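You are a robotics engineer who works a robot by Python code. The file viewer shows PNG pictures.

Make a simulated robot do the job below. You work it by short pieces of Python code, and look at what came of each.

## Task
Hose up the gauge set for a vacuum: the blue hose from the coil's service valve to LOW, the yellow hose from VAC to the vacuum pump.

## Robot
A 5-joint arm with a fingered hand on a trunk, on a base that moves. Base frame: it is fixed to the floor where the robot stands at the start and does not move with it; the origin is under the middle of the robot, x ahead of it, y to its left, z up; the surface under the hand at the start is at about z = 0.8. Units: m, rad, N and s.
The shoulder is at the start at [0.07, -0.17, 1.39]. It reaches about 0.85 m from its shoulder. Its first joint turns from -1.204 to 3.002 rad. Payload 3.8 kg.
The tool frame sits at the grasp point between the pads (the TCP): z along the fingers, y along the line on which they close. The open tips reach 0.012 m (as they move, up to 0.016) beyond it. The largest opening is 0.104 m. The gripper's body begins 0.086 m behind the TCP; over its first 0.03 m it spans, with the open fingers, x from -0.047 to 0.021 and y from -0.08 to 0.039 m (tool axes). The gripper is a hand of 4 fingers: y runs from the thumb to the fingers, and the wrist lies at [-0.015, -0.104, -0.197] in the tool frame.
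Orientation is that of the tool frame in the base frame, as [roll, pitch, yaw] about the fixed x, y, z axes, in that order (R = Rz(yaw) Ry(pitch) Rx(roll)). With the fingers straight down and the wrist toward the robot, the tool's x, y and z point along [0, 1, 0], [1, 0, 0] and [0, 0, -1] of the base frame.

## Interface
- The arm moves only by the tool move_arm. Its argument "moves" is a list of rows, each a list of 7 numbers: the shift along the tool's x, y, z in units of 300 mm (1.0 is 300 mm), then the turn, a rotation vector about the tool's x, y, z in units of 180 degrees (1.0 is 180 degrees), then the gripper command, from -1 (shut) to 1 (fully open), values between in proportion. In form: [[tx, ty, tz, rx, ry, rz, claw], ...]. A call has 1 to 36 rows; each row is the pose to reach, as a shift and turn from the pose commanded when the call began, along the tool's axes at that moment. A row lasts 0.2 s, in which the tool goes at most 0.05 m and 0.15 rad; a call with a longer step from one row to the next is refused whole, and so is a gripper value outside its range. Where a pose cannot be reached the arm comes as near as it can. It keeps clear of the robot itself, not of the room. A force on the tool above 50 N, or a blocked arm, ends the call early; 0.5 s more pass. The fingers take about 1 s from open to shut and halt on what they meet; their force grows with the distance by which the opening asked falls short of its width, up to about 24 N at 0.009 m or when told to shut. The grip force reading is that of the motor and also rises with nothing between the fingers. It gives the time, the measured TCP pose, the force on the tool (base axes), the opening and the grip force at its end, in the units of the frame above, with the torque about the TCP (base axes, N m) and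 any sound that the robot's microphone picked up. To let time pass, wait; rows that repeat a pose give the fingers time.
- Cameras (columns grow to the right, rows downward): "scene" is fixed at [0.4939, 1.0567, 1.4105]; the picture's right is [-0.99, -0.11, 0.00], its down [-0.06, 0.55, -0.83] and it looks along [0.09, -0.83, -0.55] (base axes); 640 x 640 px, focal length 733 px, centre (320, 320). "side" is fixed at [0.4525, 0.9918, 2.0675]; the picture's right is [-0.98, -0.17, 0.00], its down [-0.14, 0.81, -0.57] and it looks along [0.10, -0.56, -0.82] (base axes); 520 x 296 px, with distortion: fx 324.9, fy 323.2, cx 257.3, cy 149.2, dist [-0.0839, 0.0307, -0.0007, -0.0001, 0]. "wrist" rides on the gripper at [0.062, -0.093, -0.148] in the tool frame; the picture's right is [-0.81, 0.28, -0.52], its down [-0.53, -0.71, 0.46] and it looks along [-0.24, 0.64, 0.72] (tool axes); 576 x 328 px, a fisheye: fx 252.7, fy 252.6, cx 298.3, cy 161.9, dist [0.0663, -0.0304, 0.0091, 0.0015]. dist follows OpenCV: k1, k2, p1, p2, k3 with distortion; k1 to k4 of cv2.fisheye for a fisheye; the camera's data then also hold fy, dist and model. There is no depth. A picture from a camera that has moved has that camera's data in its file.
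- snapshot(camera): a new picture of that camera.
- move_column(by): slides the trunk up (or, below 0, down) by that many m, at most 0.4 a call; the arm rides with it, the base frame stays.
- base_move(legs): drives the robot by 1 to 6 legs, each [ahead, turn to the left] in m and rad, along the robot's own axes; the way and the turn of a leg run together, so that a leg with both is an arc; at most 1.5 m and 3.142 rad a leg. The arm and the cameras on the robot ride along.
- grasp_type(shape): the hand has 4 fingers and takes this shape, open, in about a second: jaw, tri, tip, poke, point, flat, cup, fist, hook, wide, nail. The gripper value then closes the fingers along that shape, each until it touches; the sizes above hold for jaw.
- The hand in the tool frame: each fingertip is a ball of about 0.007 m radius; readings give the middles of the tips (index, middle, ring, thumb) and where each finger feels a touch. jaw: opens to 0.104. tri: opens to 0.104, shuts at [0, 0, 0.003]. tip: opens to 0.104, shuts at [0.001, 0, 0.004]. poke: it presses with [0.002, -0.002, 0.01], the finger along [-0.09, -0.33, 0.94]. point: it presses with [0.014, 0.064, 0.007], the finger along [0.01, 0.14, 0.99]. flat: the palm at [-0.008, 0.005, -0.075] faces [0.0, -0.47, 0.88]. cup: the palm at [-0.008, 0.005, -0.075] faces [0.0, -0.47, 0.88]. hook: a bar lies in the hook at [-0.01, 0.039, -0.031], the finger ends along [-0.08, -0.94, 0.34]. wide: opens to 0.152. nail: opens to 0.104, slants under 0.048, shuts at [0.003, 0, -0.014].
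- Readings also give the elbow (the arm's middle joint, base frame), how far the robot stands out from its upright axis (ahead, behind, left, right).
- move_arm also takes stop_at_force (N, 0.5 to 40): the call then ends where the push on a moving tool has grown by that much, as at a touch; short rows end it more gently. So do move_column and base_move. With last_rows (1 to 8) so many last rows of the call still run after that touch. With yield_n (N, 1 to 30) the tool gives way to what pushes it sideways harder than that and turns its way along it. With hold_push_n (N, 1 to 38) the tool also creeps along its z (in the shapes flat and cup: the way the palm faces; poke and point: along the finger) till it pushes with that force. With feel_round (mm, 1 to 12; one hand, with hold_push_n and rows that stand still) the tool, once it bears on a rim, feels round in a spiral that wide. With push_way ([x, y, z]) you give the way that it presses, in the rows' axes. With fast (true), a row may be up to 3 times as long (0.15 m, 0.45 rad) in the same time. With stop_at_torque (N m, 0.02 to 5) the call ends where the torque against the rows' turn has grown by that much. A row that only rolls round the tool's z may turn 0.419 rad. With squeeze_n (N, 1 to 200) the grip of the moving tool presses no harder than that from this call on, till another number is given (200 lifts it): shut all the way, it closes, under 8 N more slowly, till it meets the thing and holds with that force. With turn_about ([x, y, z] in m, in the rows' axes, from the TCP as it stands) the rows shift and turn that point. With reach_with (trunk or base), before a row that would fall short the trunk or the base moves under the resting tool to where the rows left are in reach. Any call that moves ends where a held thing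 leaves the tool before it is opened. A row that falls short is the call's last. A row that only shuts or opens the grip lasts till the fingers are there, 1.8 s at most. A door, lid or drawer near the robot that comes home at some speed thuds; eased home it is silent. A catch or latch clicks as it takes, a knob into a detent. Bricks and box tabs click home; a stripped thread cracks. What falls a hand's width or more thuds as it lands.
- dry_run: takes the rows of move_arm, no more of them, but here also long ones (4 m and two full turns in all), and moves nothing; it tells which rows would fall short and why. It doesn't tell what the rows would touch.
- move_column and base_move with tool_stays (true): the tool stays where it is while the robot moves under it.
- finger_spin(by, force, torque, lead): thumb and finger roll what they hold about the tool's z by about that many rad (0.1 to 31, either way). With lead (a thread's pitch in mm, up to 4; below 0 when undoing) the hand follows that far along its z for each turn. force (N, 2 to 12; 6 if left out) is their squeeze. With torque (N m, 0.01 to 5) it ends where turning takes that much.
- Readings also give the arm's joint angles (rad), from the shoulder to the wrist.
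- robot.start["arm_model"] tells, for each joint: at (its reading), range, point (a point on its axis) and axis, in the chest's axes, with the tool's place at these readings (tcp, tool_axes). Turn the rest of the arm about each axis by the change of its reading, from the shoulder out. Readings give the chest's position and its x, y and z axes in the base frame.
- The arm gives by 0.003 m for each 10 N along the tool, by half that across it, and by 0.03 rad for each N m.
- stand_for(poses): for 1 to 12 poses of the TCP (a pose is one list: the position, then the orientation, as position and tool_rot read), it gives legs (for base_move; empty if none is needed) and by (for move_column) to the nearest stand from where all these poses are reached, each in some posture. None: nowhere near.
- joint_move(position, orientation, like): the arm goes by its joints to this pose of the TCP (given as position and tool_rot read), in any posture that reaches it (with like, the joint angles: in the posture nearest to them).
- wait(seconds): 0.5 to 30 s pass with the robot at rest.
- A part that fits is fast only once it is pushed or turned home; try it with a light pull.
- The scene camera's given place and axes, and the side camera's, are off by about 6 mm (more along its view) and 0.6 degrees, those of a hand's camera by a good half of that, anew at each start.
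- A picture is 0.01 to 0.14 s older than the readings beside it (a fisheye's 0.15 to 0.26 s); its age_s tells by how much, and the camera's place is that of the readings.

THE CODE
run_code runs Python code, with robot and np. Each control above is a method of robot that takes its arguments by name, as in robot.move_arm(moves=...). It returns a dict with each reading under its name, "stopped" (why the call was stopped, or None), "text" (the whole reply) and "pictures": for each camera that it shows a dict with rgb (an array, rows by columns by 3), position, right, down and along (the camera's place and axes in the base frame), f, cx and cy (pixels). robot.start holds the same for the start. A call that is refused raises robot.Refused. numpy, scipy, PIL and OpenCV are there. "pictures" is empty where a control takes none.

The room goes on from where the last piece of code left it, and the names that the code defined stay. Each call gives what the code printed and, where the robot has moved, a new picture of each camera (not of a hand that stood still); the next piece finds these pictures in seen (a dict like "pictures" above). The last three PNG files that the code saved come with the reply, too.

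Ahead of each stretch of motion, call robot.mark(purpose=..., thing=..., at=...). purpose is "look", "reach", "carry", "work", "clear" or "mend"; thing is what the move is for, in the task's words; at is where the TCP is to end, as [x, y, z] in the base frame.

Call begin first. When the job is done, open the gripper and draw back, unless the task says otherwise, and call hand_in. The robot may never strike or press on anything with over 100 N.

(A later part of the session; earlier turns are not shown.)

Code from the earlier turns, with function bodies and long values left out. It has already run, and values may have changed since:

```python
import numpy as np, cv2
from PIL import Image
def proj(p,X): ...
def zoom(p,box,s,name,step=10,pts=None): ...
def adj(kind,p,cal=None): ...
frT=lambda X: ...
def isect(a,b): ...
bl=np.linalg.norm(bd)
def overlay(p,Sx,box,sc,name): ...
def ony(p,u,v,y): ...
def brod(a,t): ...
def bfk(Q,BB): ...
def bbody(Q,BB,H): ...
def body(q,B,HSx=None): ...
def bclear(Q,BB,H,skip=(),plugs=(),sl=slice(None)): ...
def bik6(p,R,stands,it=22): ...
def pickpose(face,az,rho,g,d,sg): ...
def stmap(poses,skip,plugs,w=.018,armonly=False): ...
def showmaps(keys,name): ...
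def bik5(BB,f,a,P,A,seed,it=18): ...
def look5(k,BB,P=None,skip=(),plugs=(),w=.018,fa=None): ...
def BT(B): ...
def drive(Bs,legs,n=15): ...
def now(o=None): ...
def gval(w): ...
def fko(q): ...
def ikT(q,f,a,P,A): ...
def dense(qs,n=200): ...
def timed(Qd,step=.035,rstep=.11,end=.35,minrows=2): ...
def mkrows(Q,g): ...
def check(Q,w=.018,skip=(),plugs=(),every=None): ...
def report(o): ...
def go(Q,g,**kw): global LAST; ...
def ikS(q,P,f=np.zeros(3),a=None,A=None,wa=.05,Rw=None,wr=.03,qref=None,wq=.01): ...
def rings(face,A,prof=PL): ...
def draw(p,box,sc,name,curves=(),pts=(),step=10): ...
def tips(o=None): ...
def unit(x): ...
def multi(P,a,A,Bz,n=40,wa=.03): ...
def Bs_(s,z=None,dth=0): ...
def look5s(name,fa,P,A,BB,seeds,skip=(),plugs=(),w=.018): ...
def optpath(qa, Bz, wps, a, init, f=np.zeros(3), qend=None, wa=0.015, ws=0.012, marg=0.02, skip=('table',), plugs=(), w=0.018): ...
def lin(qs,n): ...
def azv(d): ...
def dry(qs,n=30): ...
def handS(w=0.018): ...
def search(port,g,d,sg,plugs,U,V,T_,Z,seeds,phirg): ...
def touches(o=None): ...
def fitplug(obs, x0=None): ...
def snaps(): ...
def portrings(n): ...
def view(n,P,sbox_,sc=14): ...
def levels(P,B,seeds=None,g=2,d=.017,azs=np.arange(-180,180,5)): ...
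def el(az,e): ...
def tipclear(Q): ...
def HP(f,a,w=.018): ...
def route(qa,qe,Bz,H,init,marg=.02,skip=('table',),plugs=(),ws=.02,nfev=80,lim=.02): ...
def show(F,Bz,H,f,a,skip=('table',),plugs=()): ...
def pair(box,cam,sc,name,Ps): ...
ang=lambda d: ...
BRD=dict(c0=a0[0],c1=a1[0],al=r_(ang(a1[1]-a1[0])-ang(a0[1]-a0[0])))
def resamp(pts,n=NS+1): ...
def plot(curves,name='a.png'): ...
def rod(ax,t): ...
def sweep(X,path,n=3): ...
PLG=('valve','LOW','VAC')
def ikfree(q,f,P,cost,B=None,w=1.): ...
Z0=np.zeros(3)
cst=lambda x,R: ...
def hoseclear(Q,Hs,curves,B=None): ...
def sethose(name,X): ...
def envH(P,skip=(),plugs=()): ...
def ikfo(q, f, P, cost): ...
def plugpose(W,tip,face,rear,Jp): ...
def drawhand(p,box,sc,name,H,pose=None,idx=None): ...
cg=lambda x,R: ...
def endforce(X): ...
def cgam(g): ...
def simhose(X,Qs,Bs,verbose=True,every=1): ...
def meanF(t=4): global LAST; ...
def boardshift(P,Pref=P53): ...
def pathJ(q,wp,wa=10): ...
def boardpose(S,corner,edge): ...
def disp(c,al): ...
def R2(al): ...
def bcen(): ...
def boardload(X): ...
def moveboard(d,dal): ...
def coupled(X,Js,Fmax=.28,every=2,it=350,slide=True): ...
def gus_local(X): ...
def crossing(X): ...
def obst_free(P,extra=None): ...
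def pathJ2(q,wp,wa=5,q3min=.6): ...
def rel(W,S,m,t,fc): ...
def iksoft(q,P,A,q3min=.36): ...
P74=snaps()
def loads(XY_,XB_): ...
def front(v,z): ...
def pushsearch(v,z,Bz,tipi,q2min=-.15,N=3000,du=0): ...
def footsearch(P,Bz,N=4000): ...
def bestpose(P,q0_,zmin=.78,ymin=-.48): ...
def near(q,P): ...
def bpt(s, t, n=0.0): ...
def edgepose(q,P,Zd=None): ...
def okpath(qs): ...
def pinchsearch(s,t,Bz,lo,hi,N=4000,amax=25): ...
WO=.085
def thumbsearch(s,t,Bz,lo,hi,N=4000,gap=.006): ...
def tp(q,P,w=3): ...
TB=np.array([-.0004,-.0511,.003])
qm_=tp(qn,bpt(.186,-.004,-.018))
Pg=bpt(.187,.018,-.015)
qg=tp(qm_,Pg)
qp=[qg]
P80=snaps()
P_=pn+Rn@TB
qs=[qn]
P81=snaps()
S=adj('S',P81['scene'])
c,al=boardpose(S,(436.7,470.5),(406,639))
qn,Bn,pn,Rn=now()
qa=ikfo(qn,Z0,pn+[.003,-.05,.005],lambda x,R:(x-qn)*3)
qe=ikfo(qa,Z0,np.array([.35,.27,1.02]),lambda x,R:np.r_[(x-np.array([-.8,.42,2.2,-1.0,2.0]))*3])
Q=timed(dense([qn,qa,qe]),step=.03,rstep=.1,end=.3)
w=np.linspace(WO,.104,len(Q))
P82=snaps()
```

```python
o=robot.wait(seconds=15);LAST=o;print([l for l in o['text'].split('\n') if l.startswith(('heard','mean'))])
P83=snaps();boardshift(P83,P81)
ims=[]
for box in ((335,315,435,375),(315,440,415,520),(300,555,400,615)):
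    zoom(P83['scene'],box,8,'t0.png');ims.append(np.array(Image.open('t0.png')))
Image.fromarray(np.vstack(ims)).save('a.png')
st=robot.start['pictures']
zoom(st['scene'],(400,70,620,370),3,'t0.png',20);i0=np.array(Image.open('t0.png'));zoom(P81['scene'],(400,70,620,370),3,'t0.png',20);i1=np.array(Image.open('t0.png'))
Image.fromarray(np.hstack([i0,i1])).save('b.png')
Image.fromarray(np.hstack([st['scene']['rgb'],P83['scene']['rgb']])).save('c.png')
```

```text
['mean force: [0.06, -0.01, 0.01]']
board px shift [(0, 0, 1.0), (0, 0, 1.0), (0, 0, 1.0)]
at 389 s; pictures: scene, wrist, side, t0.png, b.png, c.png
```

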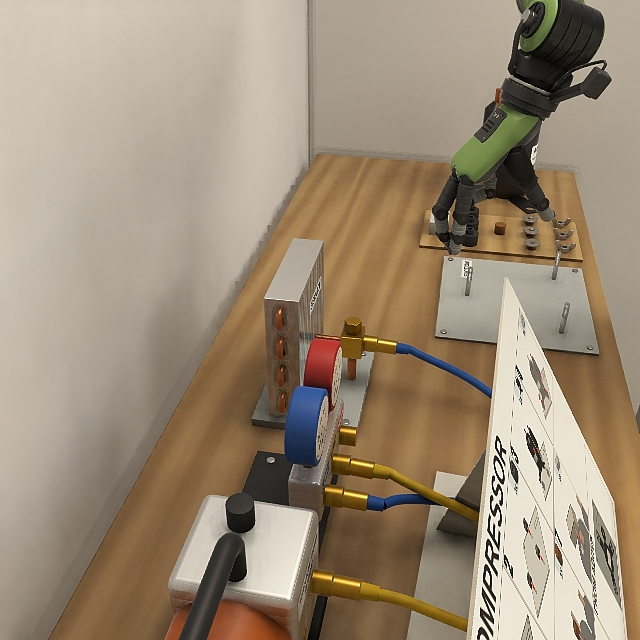

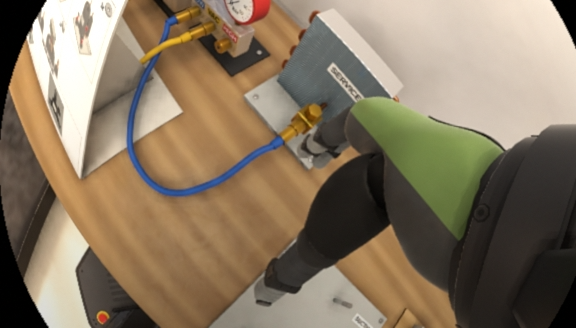

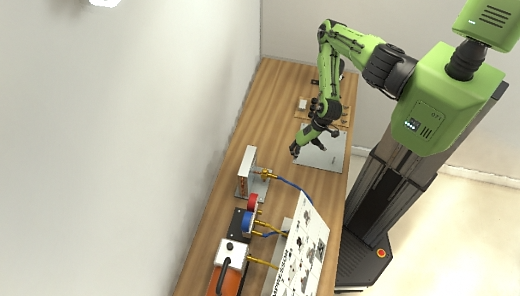

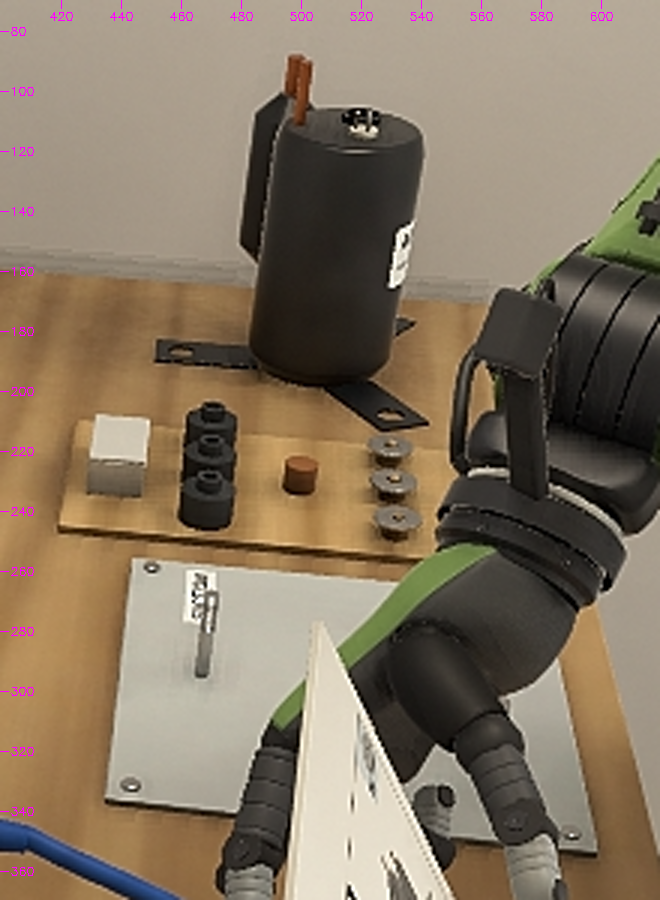

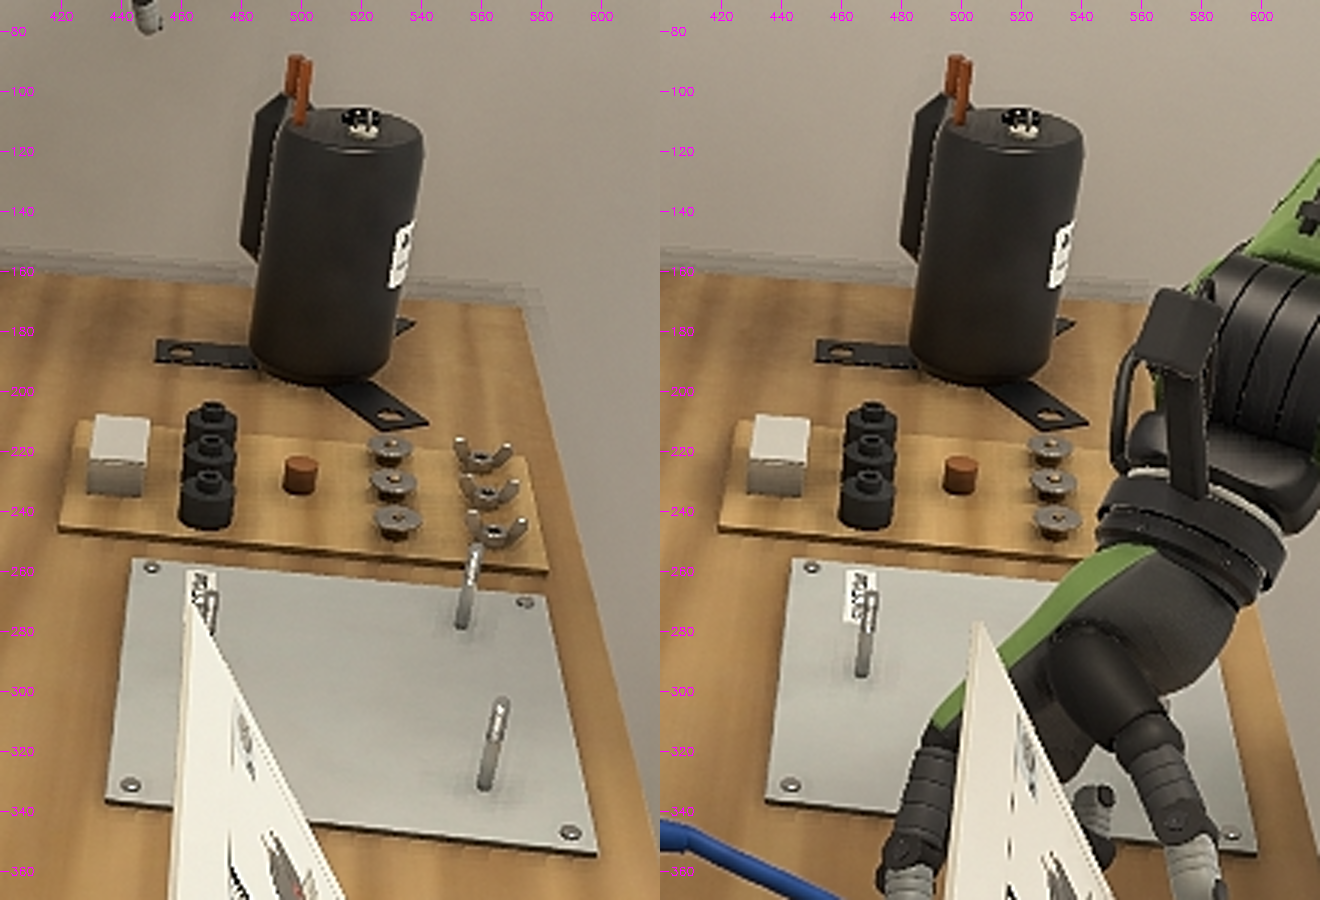

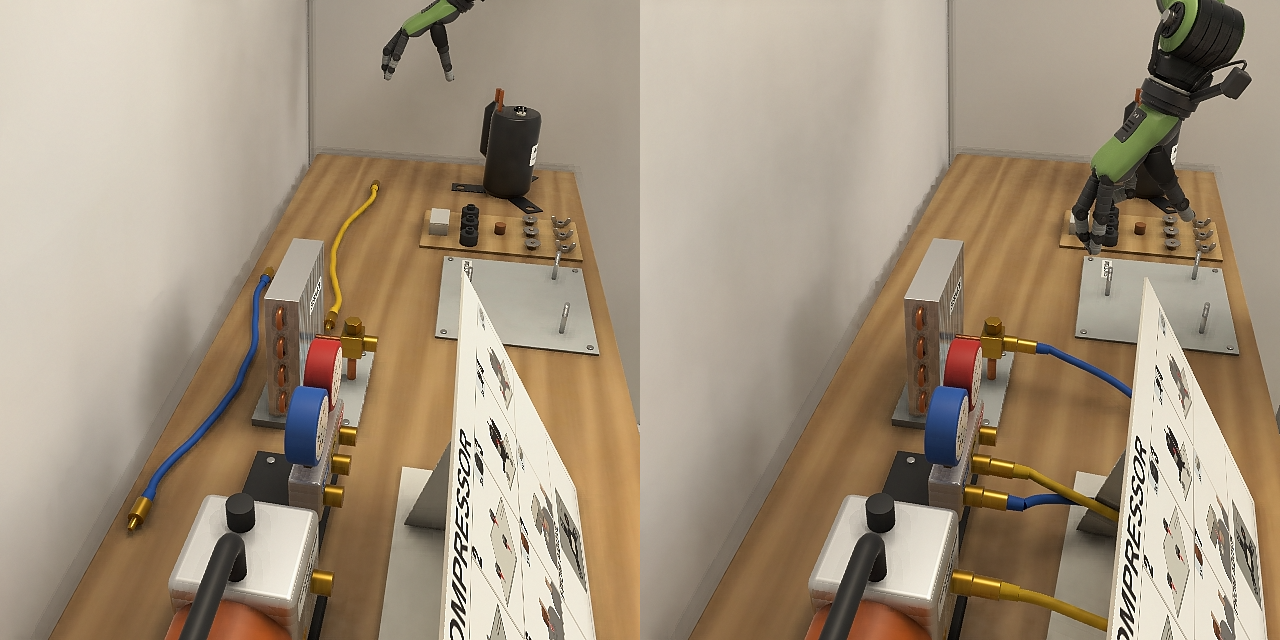

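```python
from PIL import Image
a = robot.snapshot(camera="scene")
b = robot.snapshot(camera="side")
Image.fromarray(a["pictures"]["scene"]["rgb"]).resize((1280,1280), Image.LANCZOS).save("final_scene.png")
Image.fromarray(b["pictures"]["side"]["rgb"]).resize((1560,888), Image.LANCZOS).save("final_side.png")
print(a["text"][:800])
```

```text
taken
at 389 s; pictures: final_scene.png, final_side.png
```

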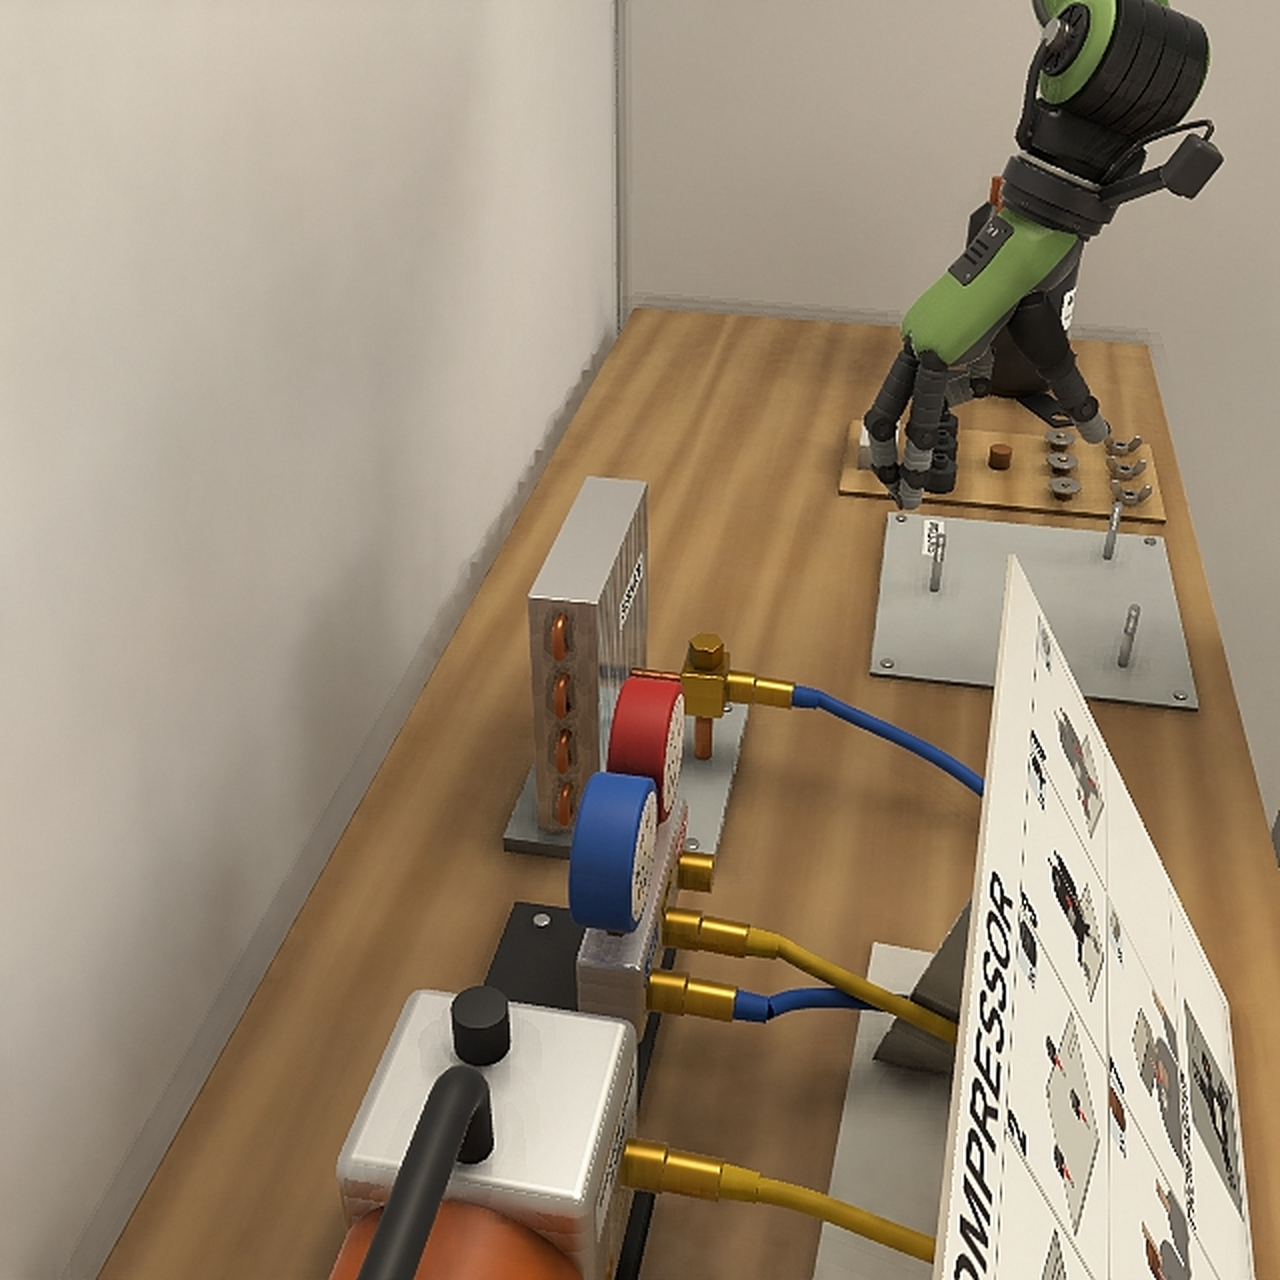

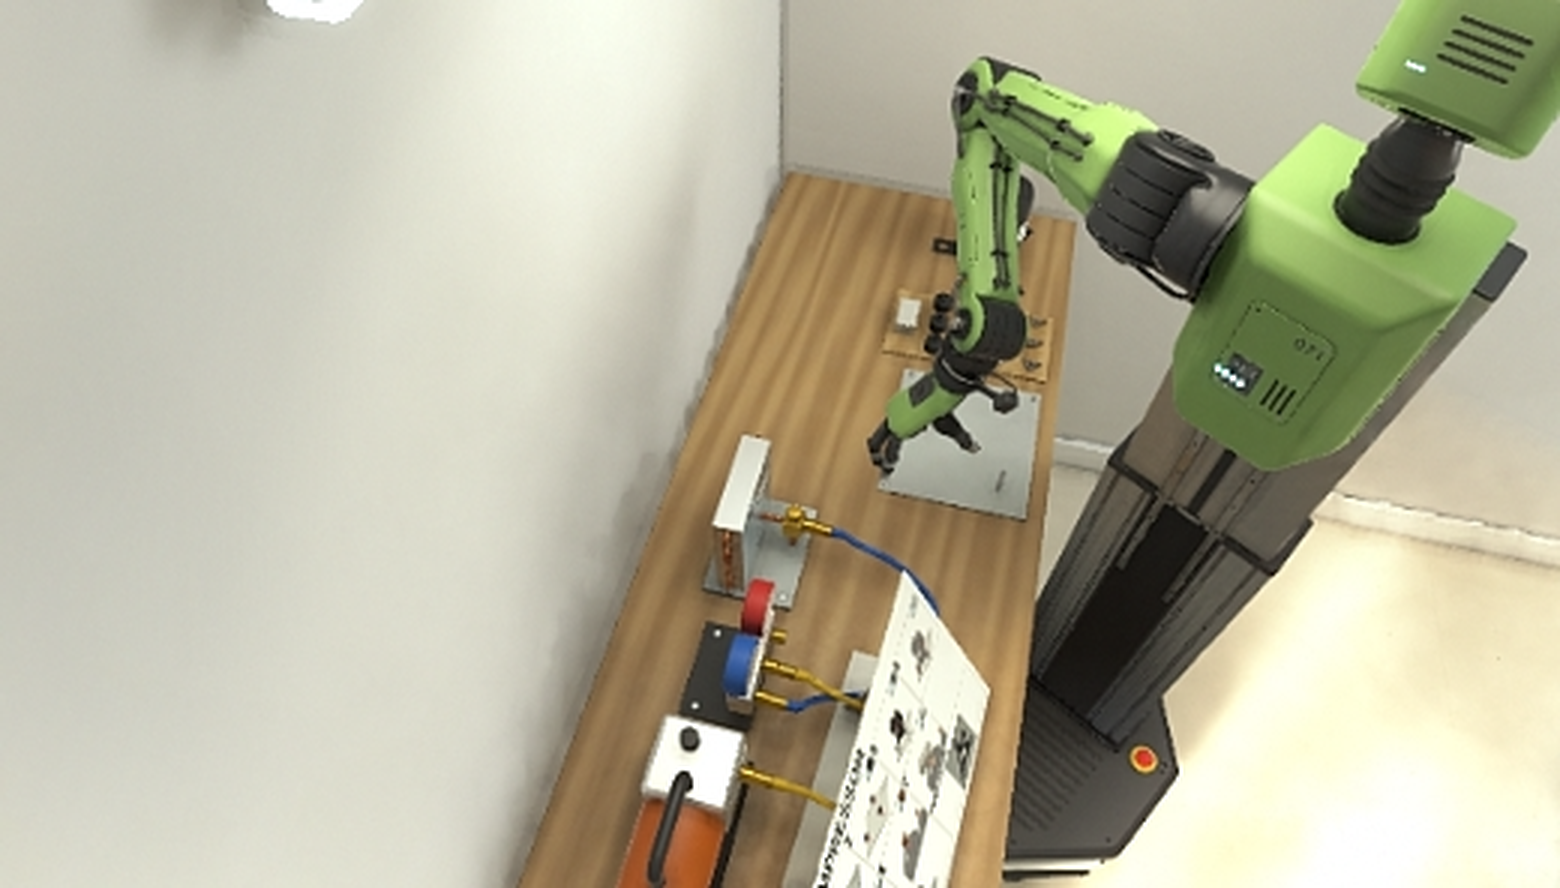

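Request:
hand_in()

```text
Handed in.
```

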